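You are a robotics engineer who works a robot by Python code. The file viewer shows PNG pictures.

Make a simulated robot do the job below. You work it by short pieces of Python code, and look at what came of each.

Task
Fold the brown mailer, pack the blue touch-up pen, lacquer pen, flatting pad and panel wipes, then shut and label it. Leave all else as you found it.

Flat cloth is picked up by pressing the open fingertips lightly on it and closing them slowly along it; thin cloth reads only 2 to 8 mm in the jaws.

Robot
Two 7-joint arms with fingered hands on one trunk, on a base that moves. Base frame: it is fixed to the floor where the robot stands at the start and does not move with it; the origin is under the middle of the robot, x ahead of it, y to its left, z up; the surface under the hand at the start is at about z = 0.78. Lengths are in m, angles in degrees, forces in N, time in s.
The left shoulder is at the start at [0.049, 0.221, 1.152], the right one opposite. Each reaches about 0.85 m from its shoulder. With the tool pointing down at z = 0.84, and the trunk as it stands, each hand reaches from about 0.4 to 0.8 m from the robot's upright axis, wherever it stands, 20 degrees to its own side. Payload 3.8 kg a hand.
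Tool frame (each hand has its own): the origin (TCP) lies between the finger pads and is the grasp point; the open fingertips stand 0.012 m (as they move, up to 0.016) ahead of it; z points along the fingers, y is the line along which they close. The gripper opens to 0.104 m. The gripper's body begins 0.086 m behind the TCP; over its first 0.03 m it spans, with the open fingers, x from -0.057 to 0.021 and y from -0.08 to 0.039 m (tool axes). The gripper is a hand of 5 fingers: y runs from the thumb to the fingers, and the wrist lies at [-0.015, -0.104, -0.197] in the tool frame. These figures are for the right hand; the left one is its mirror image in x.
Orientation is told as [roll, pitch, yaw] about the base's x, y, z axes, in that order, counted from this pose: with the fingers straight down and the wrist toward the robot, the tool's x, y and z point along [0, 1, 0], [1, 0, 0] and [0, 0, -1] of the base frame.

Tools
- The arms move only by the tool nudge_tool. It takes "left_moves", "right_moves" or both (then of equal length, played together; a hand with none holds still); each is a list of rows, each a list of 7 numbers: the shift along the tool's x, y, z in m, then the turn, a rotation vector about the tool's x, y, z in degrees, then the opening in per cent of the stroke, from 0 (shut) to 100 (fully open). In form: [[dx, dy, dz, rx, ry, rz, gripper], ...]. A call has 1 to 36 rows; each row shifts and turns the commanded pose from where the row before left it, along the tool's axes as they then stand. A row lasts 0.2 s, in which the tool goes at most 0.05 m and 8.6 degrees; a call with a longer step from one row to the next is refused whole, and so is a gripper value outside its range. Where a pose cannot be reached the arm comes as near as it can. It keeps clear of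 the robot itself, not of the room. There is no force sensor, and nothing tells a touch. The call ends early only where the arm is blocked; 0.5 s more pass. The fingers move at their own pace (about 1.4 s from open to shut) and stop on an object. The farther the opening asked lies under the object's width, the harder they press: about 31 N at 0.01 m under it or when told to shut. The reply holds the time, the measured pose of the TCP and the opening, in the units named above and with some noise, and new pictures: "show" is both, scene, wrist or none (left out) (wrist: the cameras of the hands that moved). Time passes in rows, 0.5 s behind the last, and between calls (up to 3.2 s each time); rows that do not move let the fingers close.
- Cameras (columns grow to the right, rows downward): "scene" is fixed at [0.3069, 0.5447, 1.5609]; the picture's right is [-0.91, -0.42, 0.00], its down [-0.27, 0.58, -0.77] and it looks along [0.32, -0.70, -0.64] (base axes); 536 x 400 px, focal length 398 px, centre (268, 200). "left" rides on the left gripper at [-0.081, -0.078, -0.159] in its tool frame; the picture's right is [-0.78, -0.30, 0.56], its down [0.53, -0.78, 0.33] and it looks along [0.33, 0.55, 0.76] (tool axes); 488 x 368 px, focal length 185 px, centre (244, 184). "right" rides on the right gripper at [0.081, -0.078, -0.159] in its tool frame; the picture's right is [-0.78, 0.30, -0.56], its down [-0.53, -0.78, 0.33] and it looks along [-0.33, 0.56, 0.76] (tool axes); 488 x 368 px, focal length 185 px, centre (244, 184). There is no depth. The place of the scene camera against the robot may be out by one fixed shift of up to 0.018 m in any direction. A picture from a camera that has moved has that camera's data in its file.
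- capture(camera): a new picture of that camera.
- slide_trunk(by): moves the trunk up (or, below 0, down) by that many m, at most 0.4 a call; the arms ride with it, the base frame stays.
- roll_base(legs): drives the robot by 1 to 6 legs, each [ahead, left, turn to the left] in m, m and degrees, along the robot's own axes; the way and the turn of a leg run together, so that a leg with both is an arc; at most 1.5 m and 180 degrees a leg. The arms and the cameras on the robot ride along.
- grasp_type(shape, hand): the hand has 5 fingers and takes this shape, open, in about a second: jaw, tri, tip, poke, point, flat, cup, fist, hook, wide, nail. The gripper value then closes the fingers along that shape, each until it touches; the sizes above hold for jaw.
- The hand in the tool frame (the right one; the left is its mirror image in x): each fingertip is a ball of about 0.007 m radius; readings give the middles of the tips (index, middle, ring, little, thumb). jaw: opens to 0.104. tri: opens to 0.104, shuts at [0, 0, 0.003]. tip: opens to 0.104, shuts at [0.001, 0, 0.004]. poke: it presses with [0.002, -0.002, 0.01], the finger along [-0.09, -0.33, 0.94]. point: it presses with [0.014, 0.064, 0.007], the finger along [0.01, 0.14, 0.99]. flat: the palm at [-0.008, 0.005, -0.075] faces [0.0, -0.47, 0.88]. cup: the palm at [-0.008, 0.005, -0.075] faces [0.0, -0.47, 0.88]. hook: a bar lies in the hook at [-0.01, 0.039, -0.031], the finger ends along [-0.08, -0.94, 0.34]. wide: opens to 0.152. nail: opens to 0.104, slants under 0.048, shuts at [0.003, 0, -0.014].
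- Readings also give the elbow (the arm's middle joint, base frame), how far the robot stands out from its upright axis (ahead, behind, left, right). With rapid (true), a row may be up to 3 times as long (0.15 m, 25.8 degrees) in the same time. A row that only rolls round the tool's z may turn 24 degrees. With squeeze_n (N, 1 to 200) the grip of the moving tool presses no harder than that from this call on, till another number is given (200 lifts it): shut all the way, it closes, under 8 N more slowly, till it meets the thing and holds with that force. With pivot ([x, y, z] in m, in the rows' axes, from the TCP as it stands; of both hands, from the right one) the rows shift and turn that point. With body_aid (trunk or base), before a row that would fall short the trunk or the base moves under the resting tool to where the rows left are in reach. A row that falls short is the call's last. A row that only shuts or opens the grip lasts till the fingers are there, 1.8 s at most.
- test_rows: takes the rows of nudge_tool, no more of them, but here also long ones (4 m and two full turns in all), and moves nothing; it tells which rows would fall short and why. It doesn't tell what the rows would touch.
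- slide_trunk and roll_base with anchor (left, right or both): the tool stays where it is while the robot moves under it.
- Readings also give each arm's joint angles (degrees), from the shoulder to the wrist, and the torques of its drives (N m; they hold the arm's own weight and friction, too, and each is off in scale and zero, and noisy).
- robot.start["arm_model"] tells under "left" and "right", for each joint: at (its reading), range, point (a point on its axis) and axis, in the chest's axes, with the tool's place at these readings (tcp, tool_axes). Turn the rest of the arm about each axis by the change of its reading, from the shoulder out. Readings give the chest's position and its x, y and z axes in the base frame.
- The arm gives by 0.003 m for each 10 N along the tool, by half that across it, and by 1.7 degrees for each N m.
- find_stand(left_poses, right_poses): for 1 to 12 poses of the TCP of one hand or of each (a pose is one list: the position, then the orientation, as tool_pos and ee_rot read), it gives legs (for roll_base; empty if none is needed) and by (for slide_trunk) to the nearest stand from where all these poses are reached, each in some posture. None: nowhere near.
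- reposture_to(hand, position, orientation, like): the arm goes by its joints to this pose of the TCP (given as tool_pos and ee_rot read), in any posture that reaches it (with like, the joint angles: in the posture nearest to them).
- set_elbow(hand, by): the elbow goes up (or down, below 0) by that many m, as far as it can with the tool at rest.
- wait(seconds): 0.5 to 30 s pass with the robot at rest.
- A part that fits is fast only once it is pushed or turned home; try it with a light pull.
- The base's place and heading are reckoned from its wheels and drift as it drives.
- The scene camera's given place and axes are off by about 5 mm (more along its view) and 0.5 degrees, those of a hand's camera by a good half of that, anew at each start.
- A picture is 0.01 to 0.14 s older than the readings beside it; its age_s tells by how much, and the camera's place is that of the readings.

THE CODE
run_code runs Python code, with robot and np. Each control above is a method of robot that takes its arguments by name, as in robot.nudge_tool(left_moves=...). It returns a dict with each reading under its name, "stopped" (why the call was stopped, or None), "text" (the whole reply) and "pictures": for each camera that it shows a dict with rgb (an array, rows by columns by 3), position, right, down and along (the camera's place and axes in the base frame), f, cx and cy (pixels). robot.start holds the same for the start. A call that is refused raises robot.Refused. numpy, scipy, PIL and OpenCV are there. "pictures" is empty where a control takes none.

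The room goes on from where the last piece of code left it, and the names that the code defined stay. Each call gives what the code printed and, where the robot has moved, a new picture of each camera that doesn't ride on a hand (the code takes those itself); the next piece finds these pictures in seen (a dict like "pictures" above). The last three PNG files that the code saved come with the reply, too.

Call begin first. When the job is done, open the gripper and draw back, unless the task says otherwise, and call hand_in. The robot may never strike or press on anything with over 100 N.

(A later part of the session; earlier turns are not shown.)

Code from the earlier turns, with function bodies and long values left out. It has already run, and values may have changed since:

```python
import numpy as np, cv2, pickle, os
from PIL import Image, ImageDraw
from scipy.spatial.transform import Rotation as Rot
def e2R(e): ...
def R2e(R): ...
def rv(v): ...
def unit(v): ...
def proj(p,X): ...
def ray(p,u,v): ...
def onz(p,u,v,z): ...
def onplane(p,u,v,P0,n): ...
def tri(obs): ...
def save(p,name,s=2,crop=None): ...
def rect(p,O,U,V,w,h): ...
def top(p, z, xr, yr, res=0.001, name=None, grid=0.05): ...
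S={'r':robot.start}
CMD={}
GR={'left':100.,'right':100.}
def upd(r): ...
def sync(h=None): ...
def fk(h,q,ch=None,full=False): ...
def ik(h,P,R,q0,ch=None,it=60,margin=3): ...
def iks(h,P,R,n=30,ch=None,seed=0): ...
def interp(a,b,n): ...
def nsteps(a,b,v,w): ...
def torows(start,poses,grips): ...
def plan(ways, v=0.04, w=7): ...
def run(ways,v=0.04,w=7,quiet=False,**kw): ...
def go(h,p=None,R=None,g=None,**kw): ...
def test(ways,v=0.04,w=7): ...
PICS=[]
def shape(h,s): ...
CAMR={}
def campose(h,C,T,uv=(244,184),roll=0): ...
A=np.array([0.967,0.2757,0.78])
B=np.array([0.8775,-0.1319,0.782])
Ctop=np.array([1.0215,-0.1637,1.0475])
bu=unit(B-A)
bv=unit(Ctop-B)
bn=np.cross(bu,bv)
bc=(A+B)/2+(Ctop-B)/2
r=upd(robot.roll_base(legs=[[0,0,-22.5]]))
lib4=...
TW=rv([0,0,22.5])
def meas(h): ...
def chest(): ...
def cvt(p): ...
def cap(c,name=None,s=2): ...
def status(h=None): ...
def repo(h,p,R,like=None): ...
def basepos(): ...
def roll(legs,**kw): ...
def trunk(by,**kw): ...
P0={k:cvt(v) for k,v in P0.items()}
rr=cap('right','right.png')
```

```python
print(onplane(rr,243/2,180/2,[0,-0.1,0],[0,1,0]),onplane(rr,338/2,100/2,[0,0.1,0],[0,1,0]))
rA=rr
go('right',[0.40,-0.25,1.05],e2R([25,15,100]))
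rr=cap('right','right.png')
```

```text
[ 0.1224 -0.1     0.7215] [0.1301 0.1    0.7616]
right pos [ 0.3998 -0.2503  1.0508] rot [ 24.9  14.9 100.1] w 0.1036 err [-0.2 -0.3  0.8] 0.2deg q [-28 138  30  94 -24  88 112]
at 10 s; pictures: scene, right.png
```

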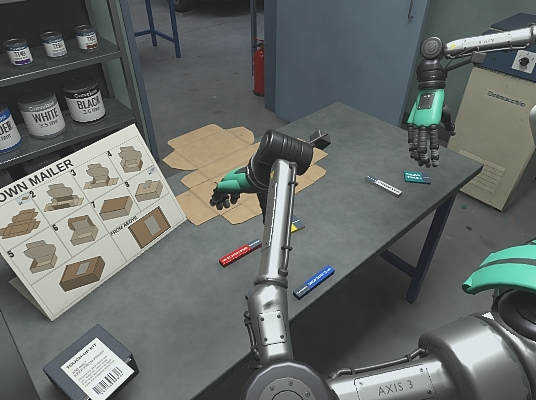

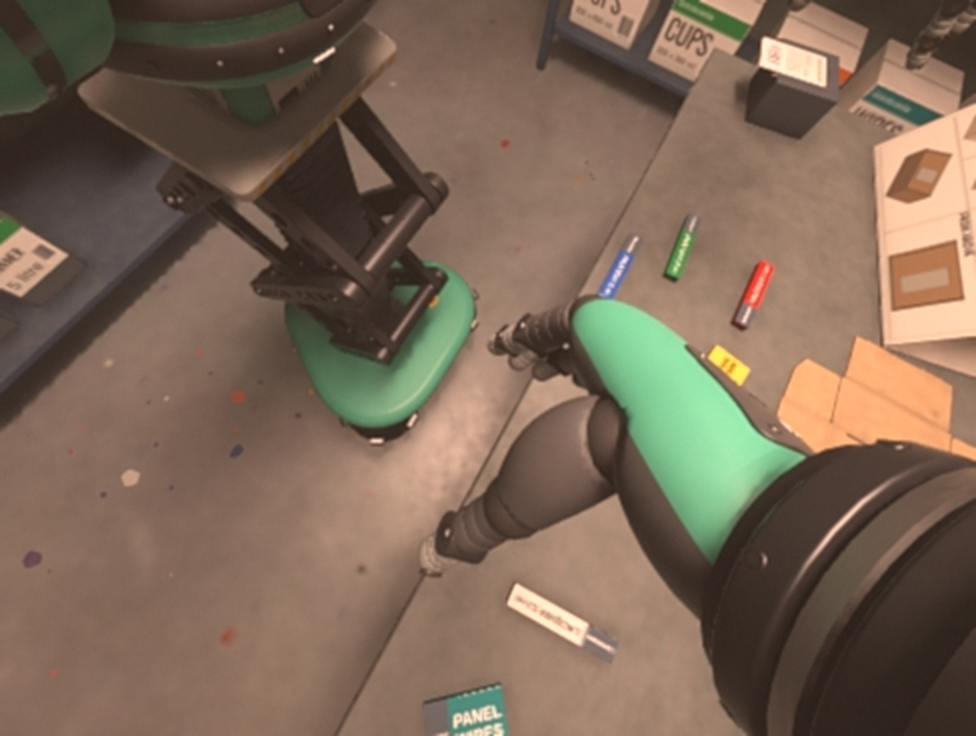

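```python
print(tri([(rA,243/2,180/2),(rr,350/2,292/2)]))
print(onplane(rr,243/2,198/2,[0,-0.11,0],[0,1,0]))
print('edge',onz(rr,700/2,70/2,0.78),onz(rr,345/2,720/2,0.78))
go('right',[0.45,-0.35,1.05],e2R([0,0,30]))
roll([[0.18,0,0]])
bcT=TW@bc; bnT=TW@bn
for dist in [0.27]:
  for ro in [-60,-30,0,30,60]:
    p,R=campose('left',bcT+bnT*dist,bcT,(300,130),ro)
    o=iks('left',p,R,10)
    print(dist,ro,p,R2e(R),(p-bcT)@bnT,len(o),o[0] if o else None)
```

```text
(array([ 0.1316, -0.1188,  0.7473]), [array([-0.8, -1.2]), array([0.7, 0.7])])
[-0.0101 -0.11    0.8389]
edge [0.4153 0.6232 0.78  ] [ 0.4203 -0.5142  0.78  ]
right pos [ 0.4488 -0.3502  1.0495] rot [ 0.4  0.  30.2] w 0.1036 err [-1.2 -0.2 -0.5] 0.4deg q [ 23 115 -13 115 -56  48 163]
base [0.1773 0.0016 0.    ] stopped None
0.27 -60 [0.7772 0.3617 0.8904] [-67.0232  23.5492  66.2457] 0.1025870530609934 10 (np.float64(21.323036145130935), array([ -44.677 ,  121.7275,   11.8179,  107.4214,   -5.299 ,  -32.7746, -133.7018]))
0.27 -30 [0.7626 0.4082 0.8789] [-50.1434   3.1112  55.4017] 0.10258705306099342 9 (np.float64(34.77846636222728), array([ 48.8365,  82.4788, -63.1207, 104.0954,  21.2401, -30.3689, 137.2215]))
0.27 0 [0.7603 0.457  0.8901] [-29.28   -12.8507  38.7675] 0.10258705306099342 9 (np.float64(44.25490046778987), array([ 15.3347,  77.6446, -19.3693,  99.7451,  35.9306, -33.1458,  83.7344]))
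0.27 30 [0.771 0.495 0.921] [ -3.2233 -20.8782  16.242 ] 0.1025870530609934 7 (np.float64(48.4691337094263), array([ 59.2125,  83.4318, -62.3689,  95.5309,  42.3489, -31.6023,  55.2043]))
0.27 60 [0.7919 0.512  0.9632] [ 24.41   -18.1643  -7.9825] 0.1025870530609934 7 (np.float64(51.42434669810285), array([ 65.9359,  79.6118, -61.4778,  92.5757,  45.3708, -37.1336,  19.7284]))
at 15 s; pictures: scene
```

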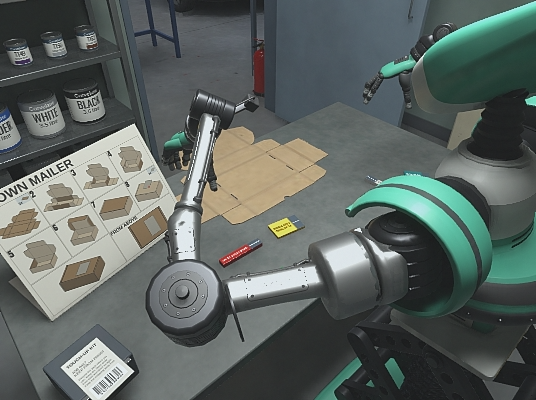

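```python
p,R=campose('left',bcT+bnT*0.27+[0,0,0.02],bcT,(300,130),45)
print(p,R2e(R))
run({'left':[([0.68,0.42,1.05],R,0),(p,R,0)]})
l=cap('left','left.png',3)
bO=TW@(A+(Ctop-B)); buT=TW@bu; bvT=TW@bv
res=0.0003
im=rect(l,bO-0.01*buT+0.01*bvT,buT*res,-bvT*res,int(0.45/res),int(0.34/res)); Image.fromarray(im).save('board.png')
```

```text
[0.7739 0.5054 0.9532] [ 10.4119 -17.346    4.0311]
left pos [0.7743 0.505  0.9534] rot [ 10.3 -17.1   4.1] w 0.0067 err [ 0.4 -0.4  0.2] 0.3deg q [ 64  81 -59  93  53 -40  29]
at 18 s; pictures: scene, left.png, board.png
```

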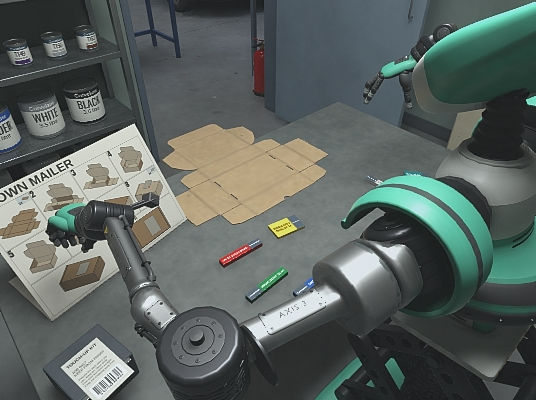

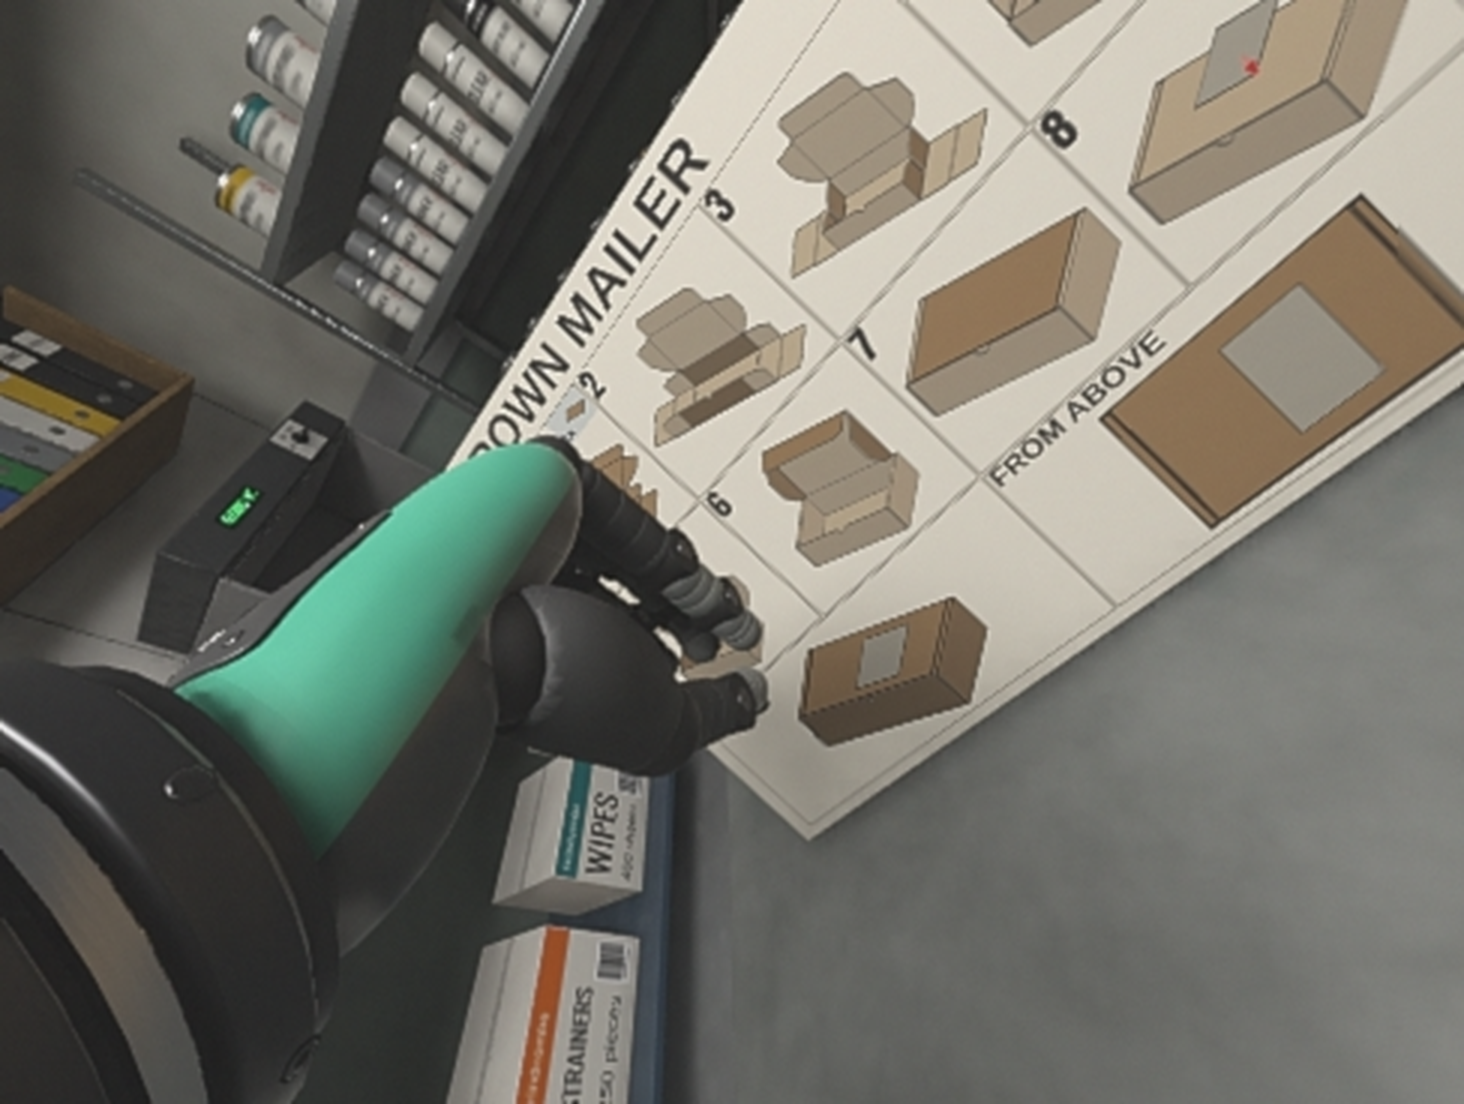

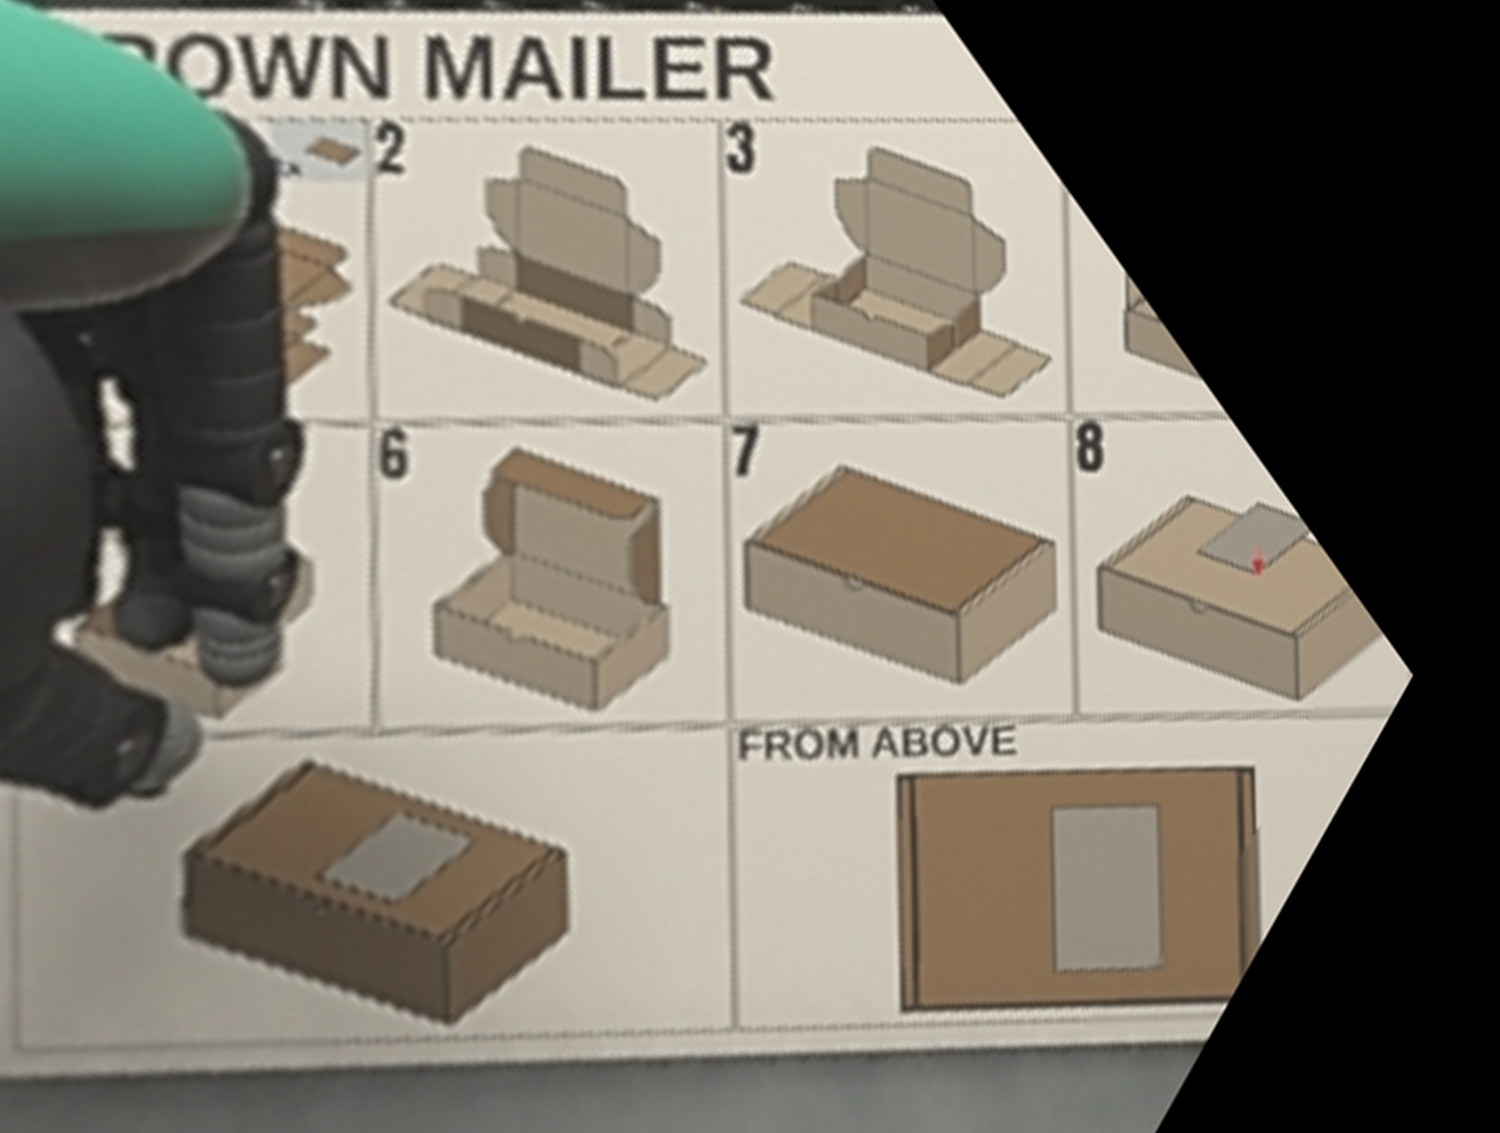

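```python
lB1=l
p0,R0_=CMD['left']
go('left',p0-buT*(-0.13)+[0,0,0.03])
lB2=cap('left')
im=rect(lB2,bO-0.01*buT+0.01*bvT,buT*res,-bvT*res,int(0.45/res),int(0.34/res)); Image.fromarray(im).save('board.png')
go('left',p0-buT*0.14+[0,0,0.03]+bnT*0.0)
lB3=cap('left')
im=rect(lB3,bO-0.01*buT+0.01*bvT,buT*res,-bvT*res,int(0.45/res),int(0.34/res)); Image.fromarray(im).save('board2.png')
save(lB3,'left.png')
```

```text
left pos [0.7972 0.3777 0.9833] rot [ 10.4 -17.1   4.2] w 0.0 err [ 0.5  0.3 -0.5] 0.3deg q [ 72  70 -62 103  40 -59  43]
left pos [0.7505 0.6437 0.983 ] rot [ 10.5 -17.4   4. ] w 0.0 err [1.2 0.5 0.5] 0.1deg q [ 66  84 -57  72  85 -35 -10]
at 21 s; pictures: scene, board.png, board2.png, left.png
```

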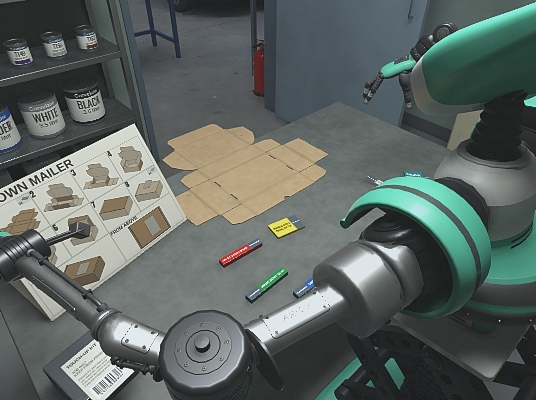

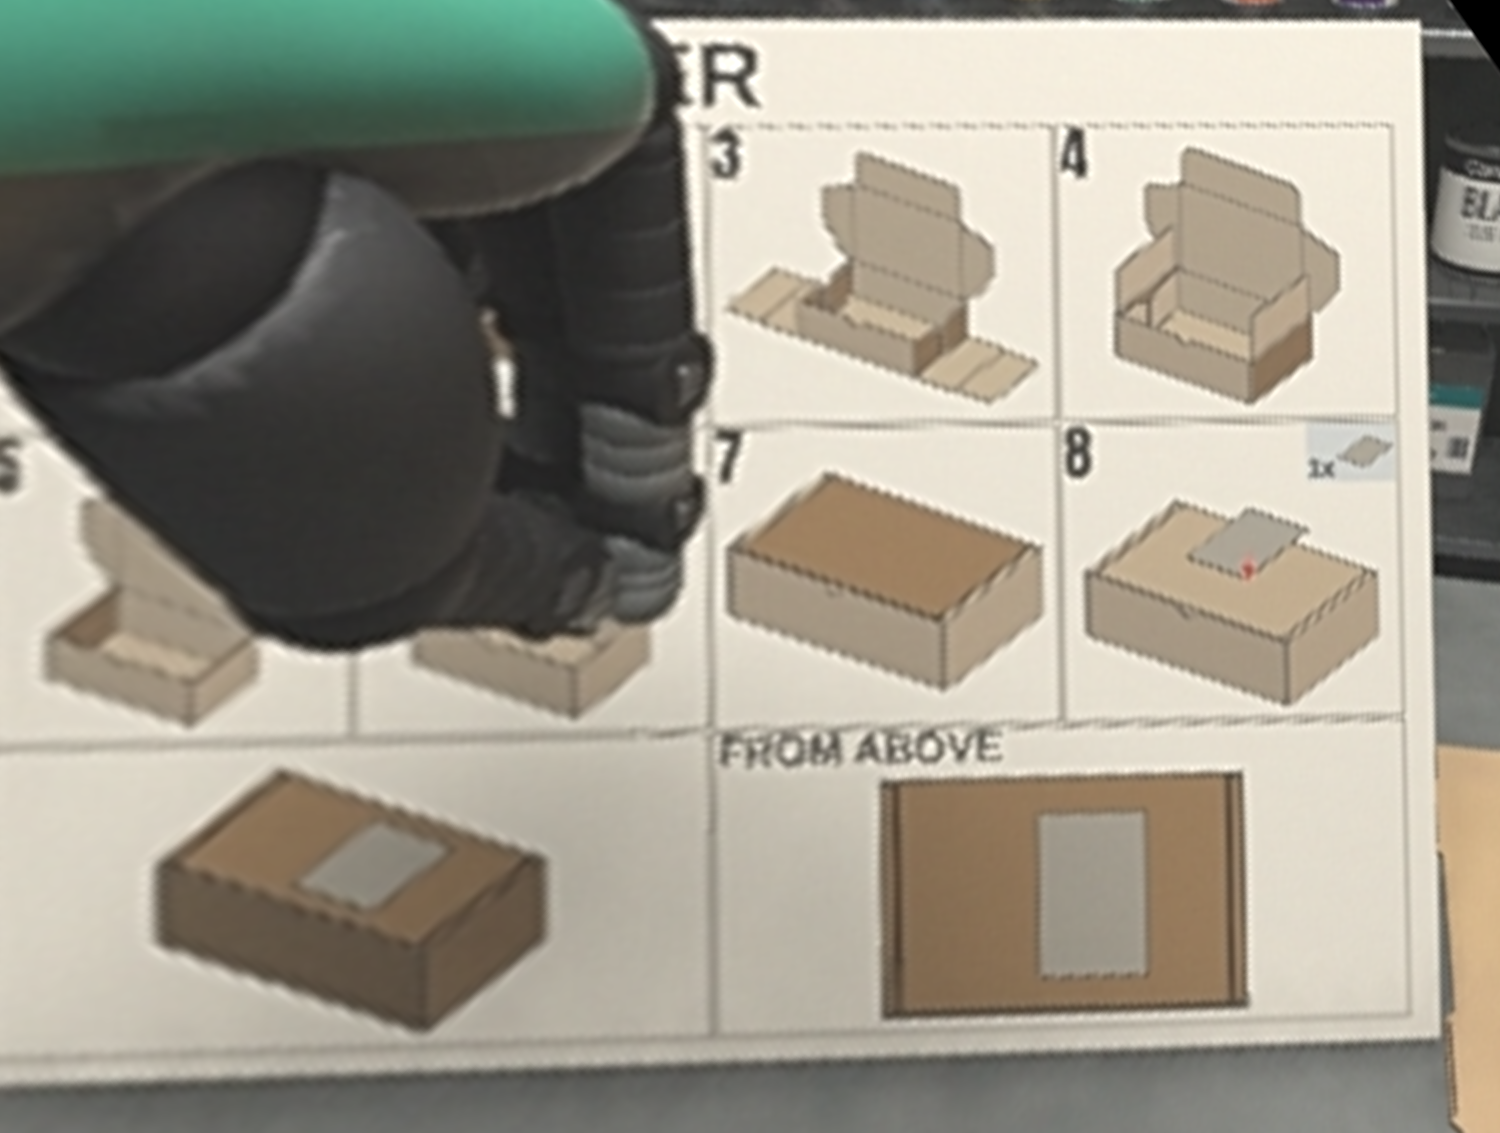

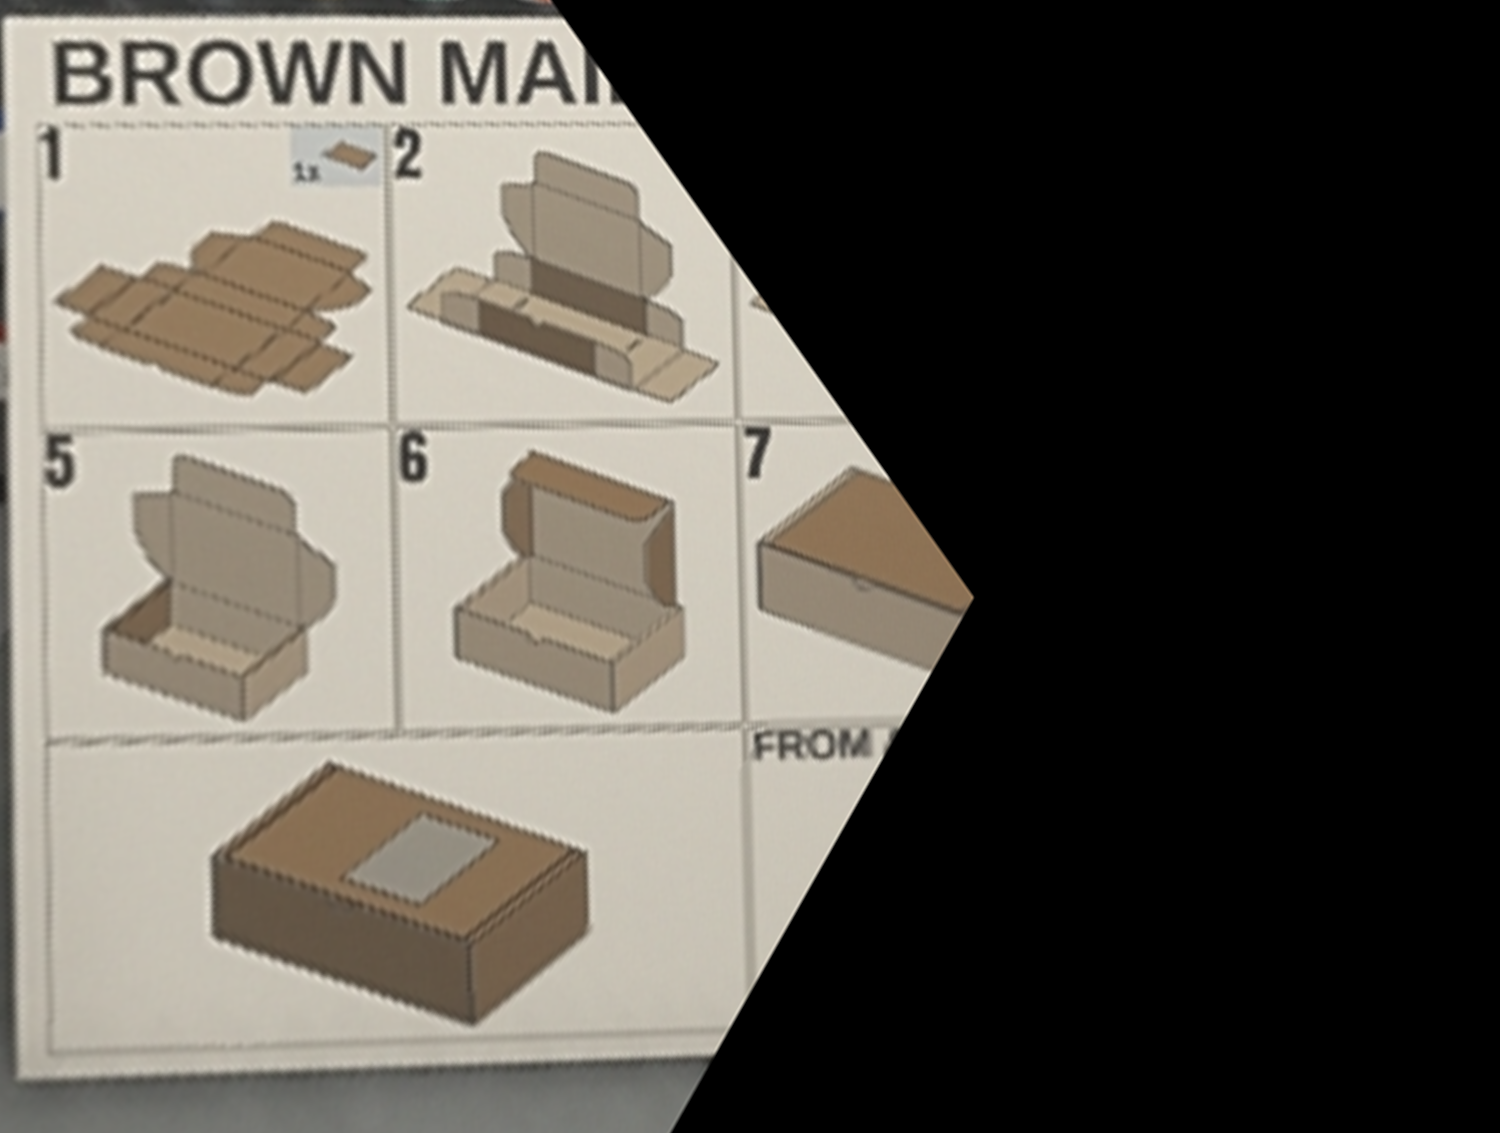

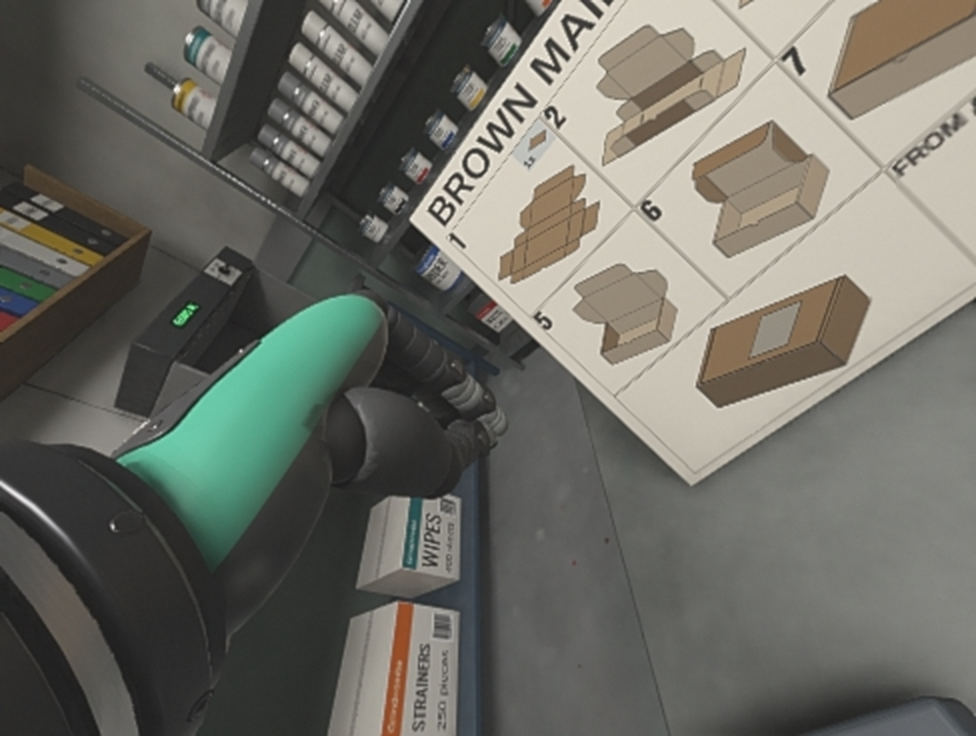

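```python
go('left',[0.66,0.66,1.03],e2R([0,0,0]))
lL1=cap('left','l1.png')
go('left',[0.56,0.6,1.0],e2R([0,0,20]))
lL2=cap('left','l2.png')
go('left',[0.58,0.42,0.98],e2R([10,0,30]))
lL3=cap('left','l3.png')
```

```text
left pos [0.6605 0.6603 1.029 ] rot [-0.  -0.1  0. ] w 0.0 err [ 0.5  0.3 -1. ] 0.1deg q [ 73  84 -47  60  95 -70 -27]
left pos [0.5588 0.6001 0.9973] rot [ 0.   0.  20.1] w 0.0 err [-1.2  0.1 -2.7] 0.1deg q [ 70 116 -66 105  93 -50  14]
left pos [0.5825 0.4186 0.9794] rot [10.1  0.  30.1] w 0.0 err [ 2.5 -1.4 -0.6] 0.1deg q [ 60 100 -50 133  58 -80  66]
at 25 s; pictures: scene, l1.png, l2.png, l3.png
```

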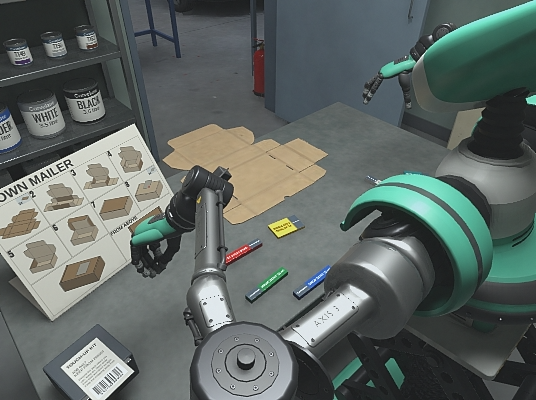

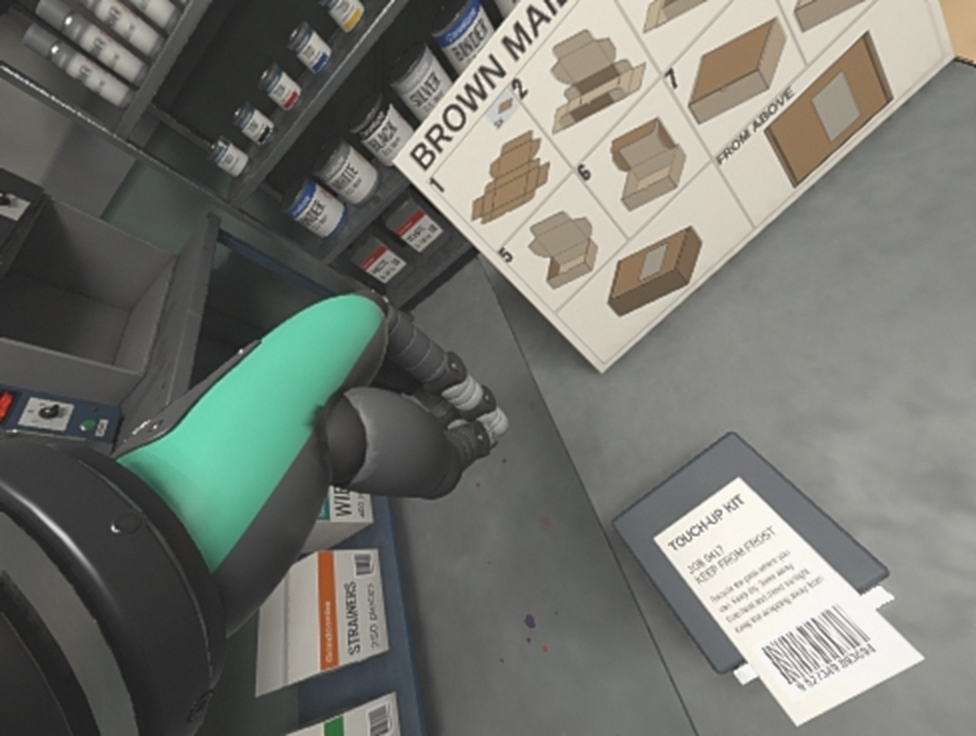

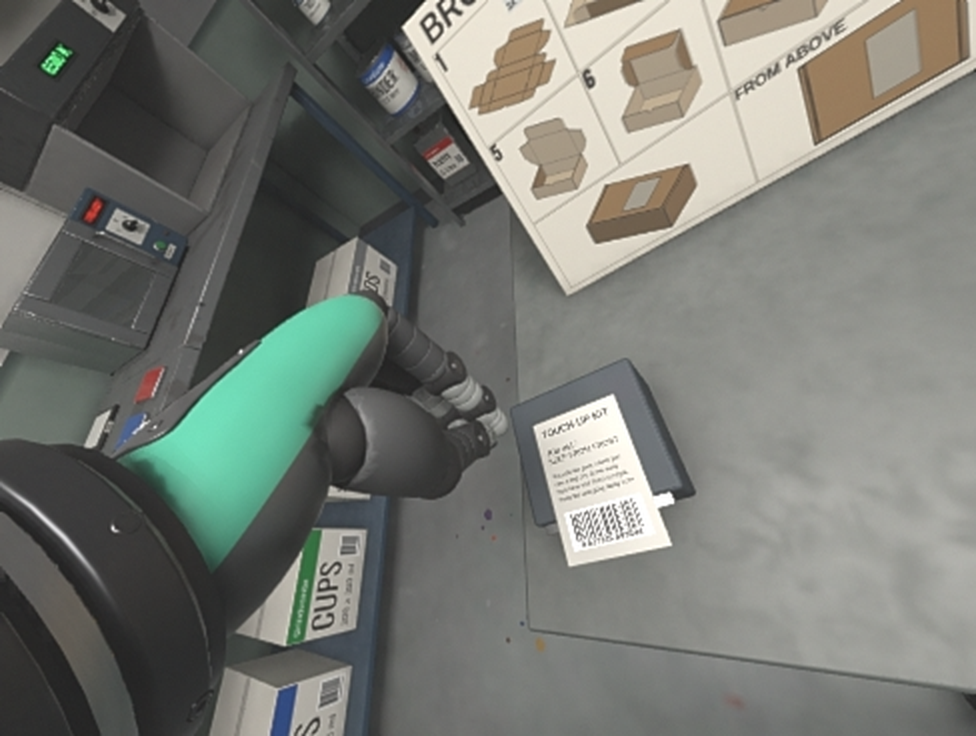

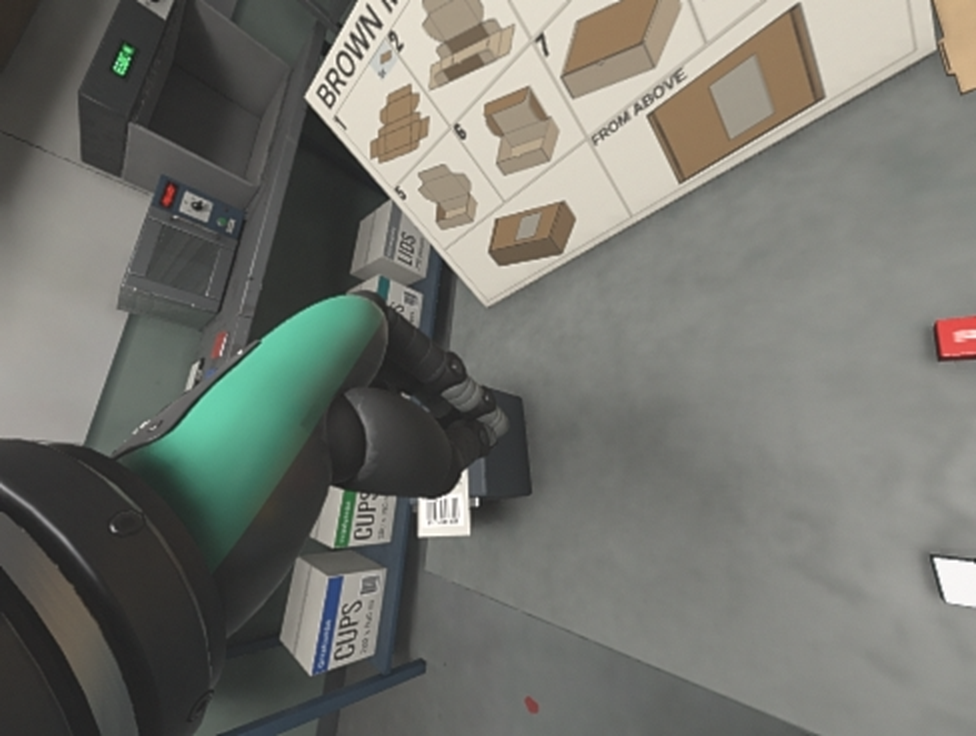

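```python
for nm,a,b in [('fl',(797,724),(570,566)),('fr',(925,659),(672,545)),('bl',(654,537),(531,420)),('br',(739,478),(614,394))]:
    print(nm,tri([(lL1,a[0]/2,a[1]/2),(lL2,b[0]/2,b[1]/2)]))
go('left',[0.80,0.15,1.0],e2R([0,20,0]))
lM1=cap('left','l1.png')
go('right',[0.80,-0.27,1.0],e2R([0,20,0]))
rM1=cap('right','r1.png')
top(lM1,0.783,(0.6,1.4),(-0.45,0.35),0.0007,'t1.png');top(rM1,0.783,(0.6,1.4),(-0.45,0.35),0.0007,'t2.png');
```

```text
fl (array([0.4896, 0.6221, 0.8605]), [array([0., 1.]), array([ 0.3, -0.5])])
fr (array([0.5042, 0.548 , 0.862 ]), [array([0. , 0.8]), array([ 0.3, -0.5])])
bl (array([0.602 , 0.6409, 0.8748]), [array([ 0. , -0.1]), array([-0. ,  0.1])])
br (array([0.6159, 0.5703, 0.8605]), [array([-0.1,  0.3]), array([ 0.2, -0.3])])
left pos [0.7998 0.1505 1.002 ] rot [ 0.2 20.1  0. ] w 0.0 err [-0.2  0.5  2. ] 0.2deg q [ 86  24 -56  66  58 -97  32]
right pos [ 0.7215 -0.3066  1.0218] rot [ 2.2 11.1 14.5] w 0.1036 err [-78.5 -36.6  21.8] 16.6deg q [-19 146   8  95 -33  38 173]
at 29 s; pictures: scene, r1.png, t1.png, t2.png
```

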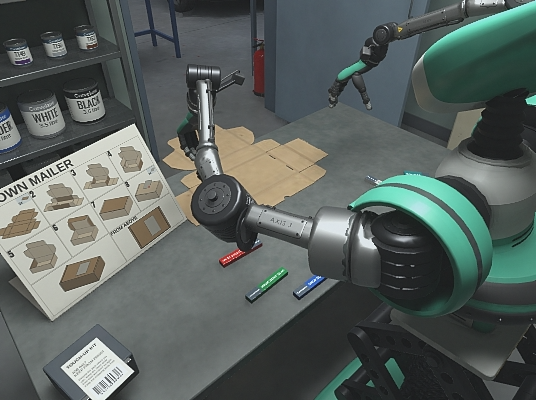

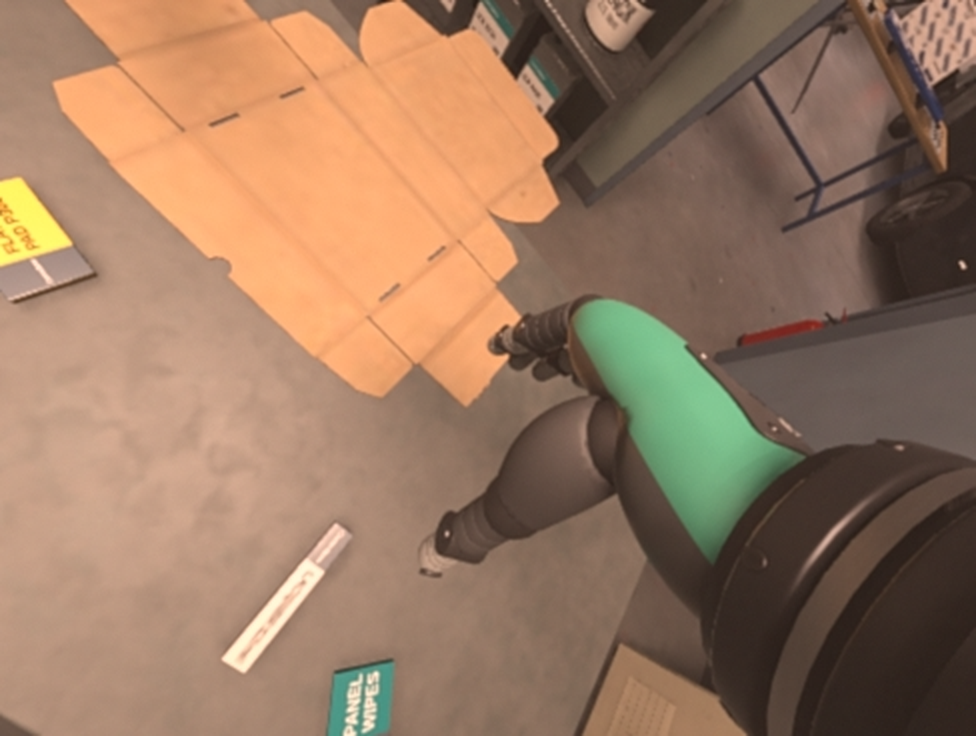

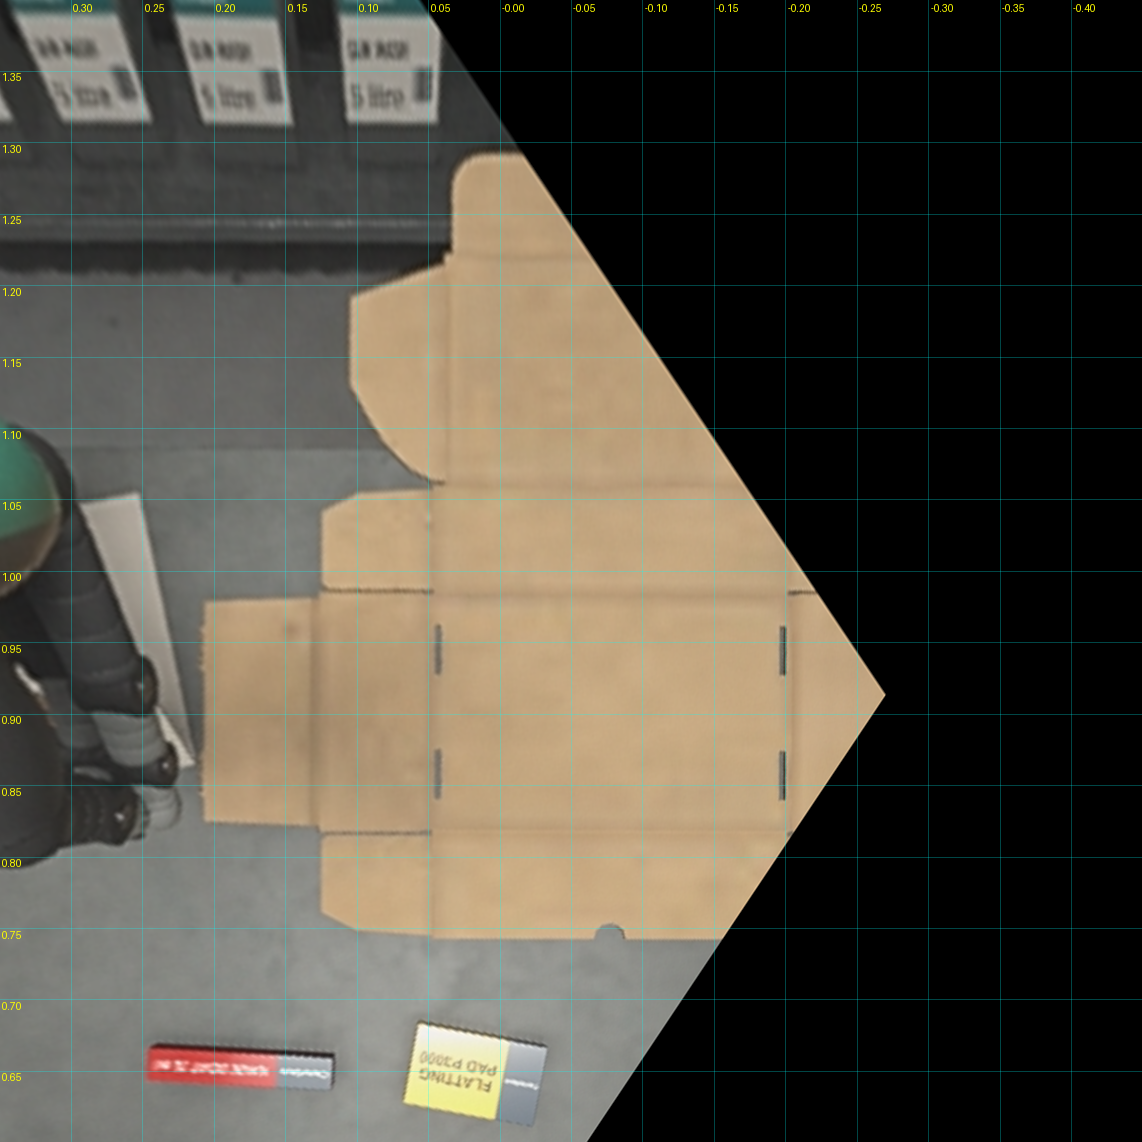

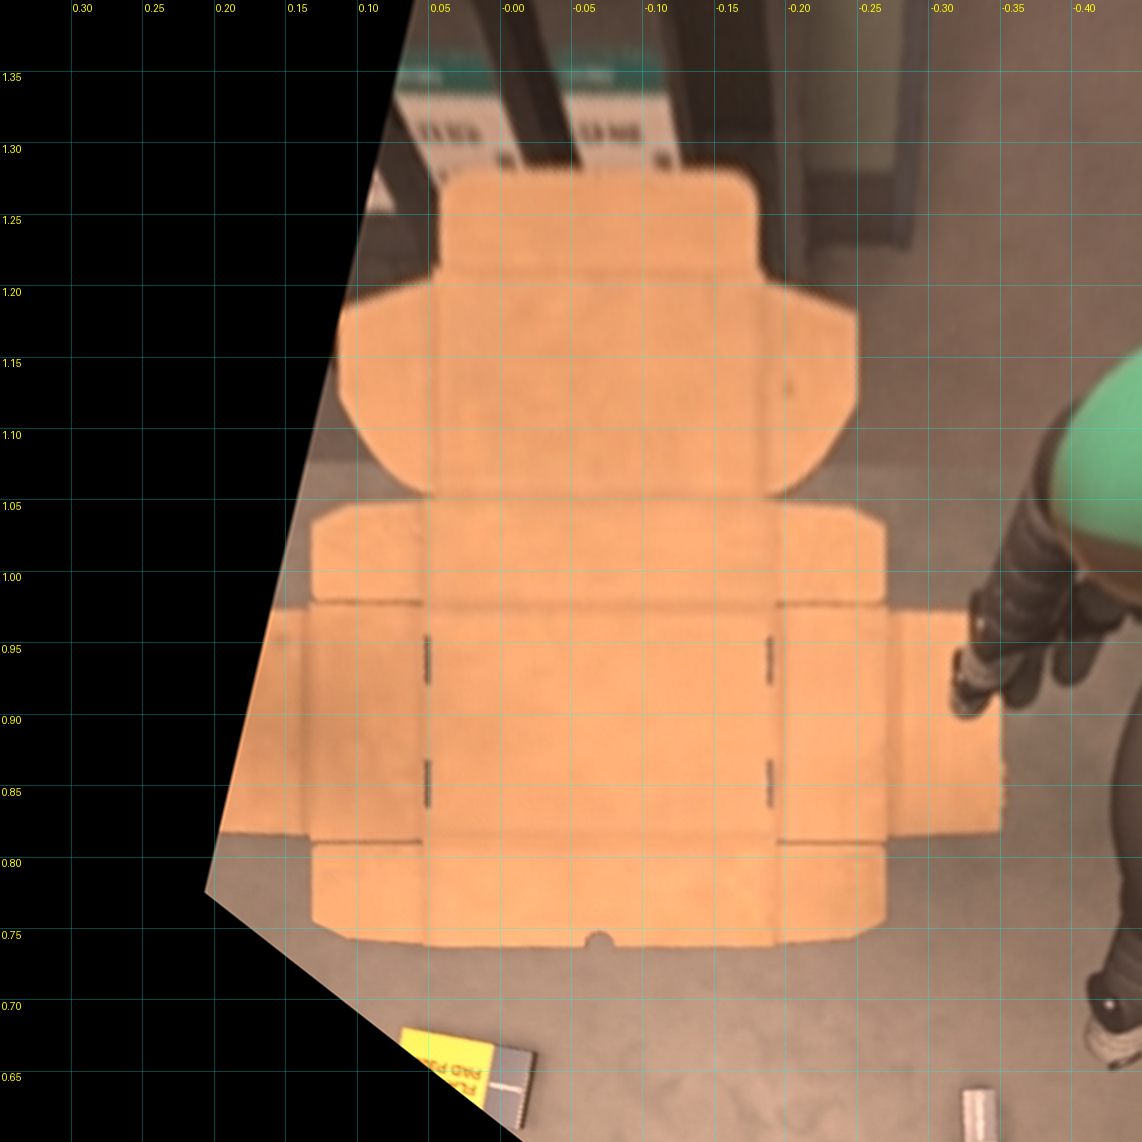

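```python
print(S['r']['text'][:700]); print(S['r']['stopped'])
sync()
q=[70,54,-41,100,57,-70,49]
cp=chest()
for h in ['left','right']:
    p,R=fk(h,q); print(h,p,R2e(R))
# flatness of the blank
def pix_from_top(p,c,r,z=0.783,res=0.0007,x1=1.4,y1=0.35): return proj(p,[x1-r*res,y1-c*res,z])
for nm,a,b in [('notch',(610,924),(599,931)),('slotLF',(438,774),(428,784)),('slotLB',(438,649),(428,660)),('slotRF',(782,776),(770,784)),('earFL',(321,912),(312,920)),('earBL',(321,512),(312,522)),('dustL',(350,297),(339,310))]:
    print(nm,tri([(lM1,*pix_from_top(lM1,*a)),(rM1,*pix_from_top(rM1,*b))]))
```

```text
time: 28.6
left_tool_pos: [0.7973, -0.1686, 1.0012]
left_ee_rot: [0.4, 20.0, -22.5]
left_gripper_width: 0.0
left_shape: jaw
left_fingertips: [[-0.0068, 0.0042, 0.0036], [0.01, 0.0021, 0.0029], [0.0271, 0.0042, 0.0005], [0.0431, 0.0058, -0.0123], [0.0014, -0.0004, 0.0]]
left_joint angles: [86.0, 24.1, -56.3, 66.4, 57.6, -97.2, 32.3]
left_joint torques: [17.4, 1.41, 4.95, -0.7, 0.18, 0.25, -0.27]
left_elbow: [0.5834, 0.1019, 1.1145]
right_tool_pos: [0.5492, -0.5594, 1.0218]
right_ee_rot: [2.2, 11.1, -8.0]
right_gripper_width: 0.1036
right_shape: jaw
right_fingertips: [[0.0055, 0.0582, 0.0028], [-0.0111, 0.0585, 0.0042], [-0.0279, 0.0592, 0.0008], [-0.0437, 0.0571, -0.0182], [0.0, -0.0588, 0.00
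None
left [0.8048 0.2384 1.0763] [-20.3398 -10.8343   9.4896]
right [ 0.8051 -0.2371  1.0759] [ 20.3824 -10.8112  -9.3926]
notch (array([ 0.7503, -0.0732,  0.7895]), [array([0.6, 2.2]), array([ 2.1, -0.5])])
slotLF (array([0.8528, 0.0453, 0.789 ]), [array([0.5, 2.2]), array([ 2.3, -0.4])])
slotLB (array([0.9382, 0.0453, 0.79  ]), [array([0.6, 2.1]), array([ 1.8, -0.7])])
slotRF (array([ 0.852 , -0.1908,  0.7896]), [array([0.2, 2.6]), array([ 1.5, -0.7])])
earFL (array([0.7583, 0.1261, 0.7872]), [array([0.4, 1.9]), array([3. , 0.2])])
earBL (array([1.032 , 0.1249, 0.791 ]), [array([0.6, 1.6]), array([ 1.4, -0.7])])
dustL (array([1.1748, 0.1045, 0.7942]), [array([0.8, 1.7]), array([ 1.1, -1. ])])
at 29 s; pictures: none, as the robot has not moved
```

```python
lib5=r'''
def run(ways,v=0.04,w=7,quiet=False,tolp=0.012,tola=4,**kw):
    poses,grips=plan(ways,v,w); hs=list(ways); N=len(poses[hs[0]])
    for s in range(0,N,36):
        a={h+'_moves':torows(CMD[h],poses[h][s:s+36],grips[h][s:s+36]) for h in hs}
        r=upd(robot.nudge_tool(**a,**kw))
        for h in hs: CMD[h]=poses[h][s:s+36][-1]; GR[h]=float(grips[h][s:s+36][-1])
        pre=r['text'].split('time:')[0].strip(); post=r['text'].split('chest axes')[-1].split('\n',1)[1:]
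        bad=[h for h in hs if np.linalg.norm(meas(h)[0]-CMD[h][0])>tolp or np.degrees(Rot.from_matrix(meas(h)[1].T@CMD[h][1]).magnitude())>tola]
        if pre or post: print('NOTE:',pre[:500],post)
        if r['stopped'] or bad:
            print('STOPPED:',r['stopped'],bad)
            for h in hs: status(h); sync(h)
            return False
    if not quiet:
        for h in hs: status(h)
    return True
def ok(ways):
    t=test(ways); 
    if not t.startswith('every row'): print('TEST:',t[:600])
    return t.startswith('every row')
'''
open('lib5.py','w').write(lib5); exec(lib5)
print(S['r']['text'][-500:])
o=iks('right',np.array([0.7,-0.4,1.02]),e2R([0,0,0]),20)
for x in o[:8]: print(np.round(x[0]),np.round(x[1]))
repo('right',[0.7,-0.4,1.02],e2R([0,0,0]),like=[70,70,-55,100,65,-70,40])
CAL=[('left',lM1),('right',rM1)]
for p,e in [([0.80,0.05,0.98],[0,10,-20]),([0.85,0.0,0.95],[0,15,-50]),([0.78,0.05,0.92],[0,0,0]),([0.85,0.05,0.95],[-20,10,-30]),([0.85,0.1,1.05],[20,15,-30]),([0.8,-0.1,0.95],[0,10,-80])]:
    w={'left':[(p,e2R(e))]}
    if ok(w):
        run(w); robot.wait(seconds=0.5); CAL.append(('left',cap('left')))
go('left',[0.65,0.3,1.02],e2R([0,0,0]))
```

```text
-0.4896, 1.3604]
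right hand out of reach, approached as far as the arm can: row 4 (row 4: joint 2, 7 at its end (1 is at the shoulder); short by 0.022 m and 5.0 degrees)
right joints allow a turn about the tool's z of: [0.0, -90.0]
trunk travel left (down, up): [-0.231, 0.225]
robot x, y, heading: [0.1643, -0.0664, -22.5]
stands out: [0.692, 0.383, 0.397, 0.452]
chest position: [0.1724, -0.0715, 1.1588]
chest axes: [[0.9161, -0.3783, -0.1328], [0.3818, 0.9242, 0.0006], [0.1225, -0.0513, 0.9911]]
38.0 [ 55.  80. -33. 106.  74. -72.  22.]
38.0 [-27.  98.  41. 106.  83. -60.  25.]
22.0 [ 37.  55.   2. 106.  54. -93.  12.]
16.0 [ 118.   84. -101.  106. -100.   64. -156.]
15.0 [  71.   83.  -51.  106. -104.   69. -157.]
5.0 [  37.   57.   -0.  106. -124.   91. -167.]
5.0 [ 73. -18.  53. 106. 146. 107. 122.]
4.0 [ 66. -13.  45. 106. 154. 111. 129.]
right pos [ 0.6991 -0.4001  1.02  ] rot [-0.2  0.   0.1] w 0.1037 err [-0.9 -0.1  0. ] 0.2deg q [ 70  83 -49 106  76 -69  23]
left pos [0.8002 0.0498 0.9793] rot [ -0.1   9.9 -20.1] w 0.0 err [ 0.2 -0.2 -0.7] 0.2deg q [ 82  19 -58  74  55 -86  25]
left pos [0.8458 0.0016 0.9492] rot [ -0.1  14.5 -50. ] w 0.0 err [-4.2  1.6 -0.8] 0.5deg q [ 94 -11 -51  11  62 -75 -31]
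left pos [0.7756 0.0503 0.9191] rot [-0.6 -0.5  0.3] w 0.0 err [-4.4  0.3 -0.9] 0.8deg q [ 68  24 -59  93  32 -85  54]
left pos [0.8466 0.0504 0.9489] rot [-20.5  10.  -29.7] w 0.0 err [-3.4  0.4 -1.1] 0.6deg q [ 82   9 -46  40  69 -77  -2]
left pos [0.8448 0.1021 1.0475] rot [ 19.4  14.5 -29.7] w 0.0 err [-5.2  2.1 -2.5] 0.9deg q [ 94  13 -62  57  52 -90  -2]
left pos [ 0.7953 -0.0998  0.9494] rot [  0.1   9.3 -79.6] w 0.0 err [-4.7  0.2 -0.6] 0.8deg q [ 95 -19 -59  11  80 -76 -54]
left pos [0.6441 0.2988 1.0156] rot [-0.4 -0.3  0.2] w 0.0 err [-5.9 -1.2 -4.4] 0.5deg q [ 58  83 -39 127  69 -74  44]
at 49 s; pictures: scene
```

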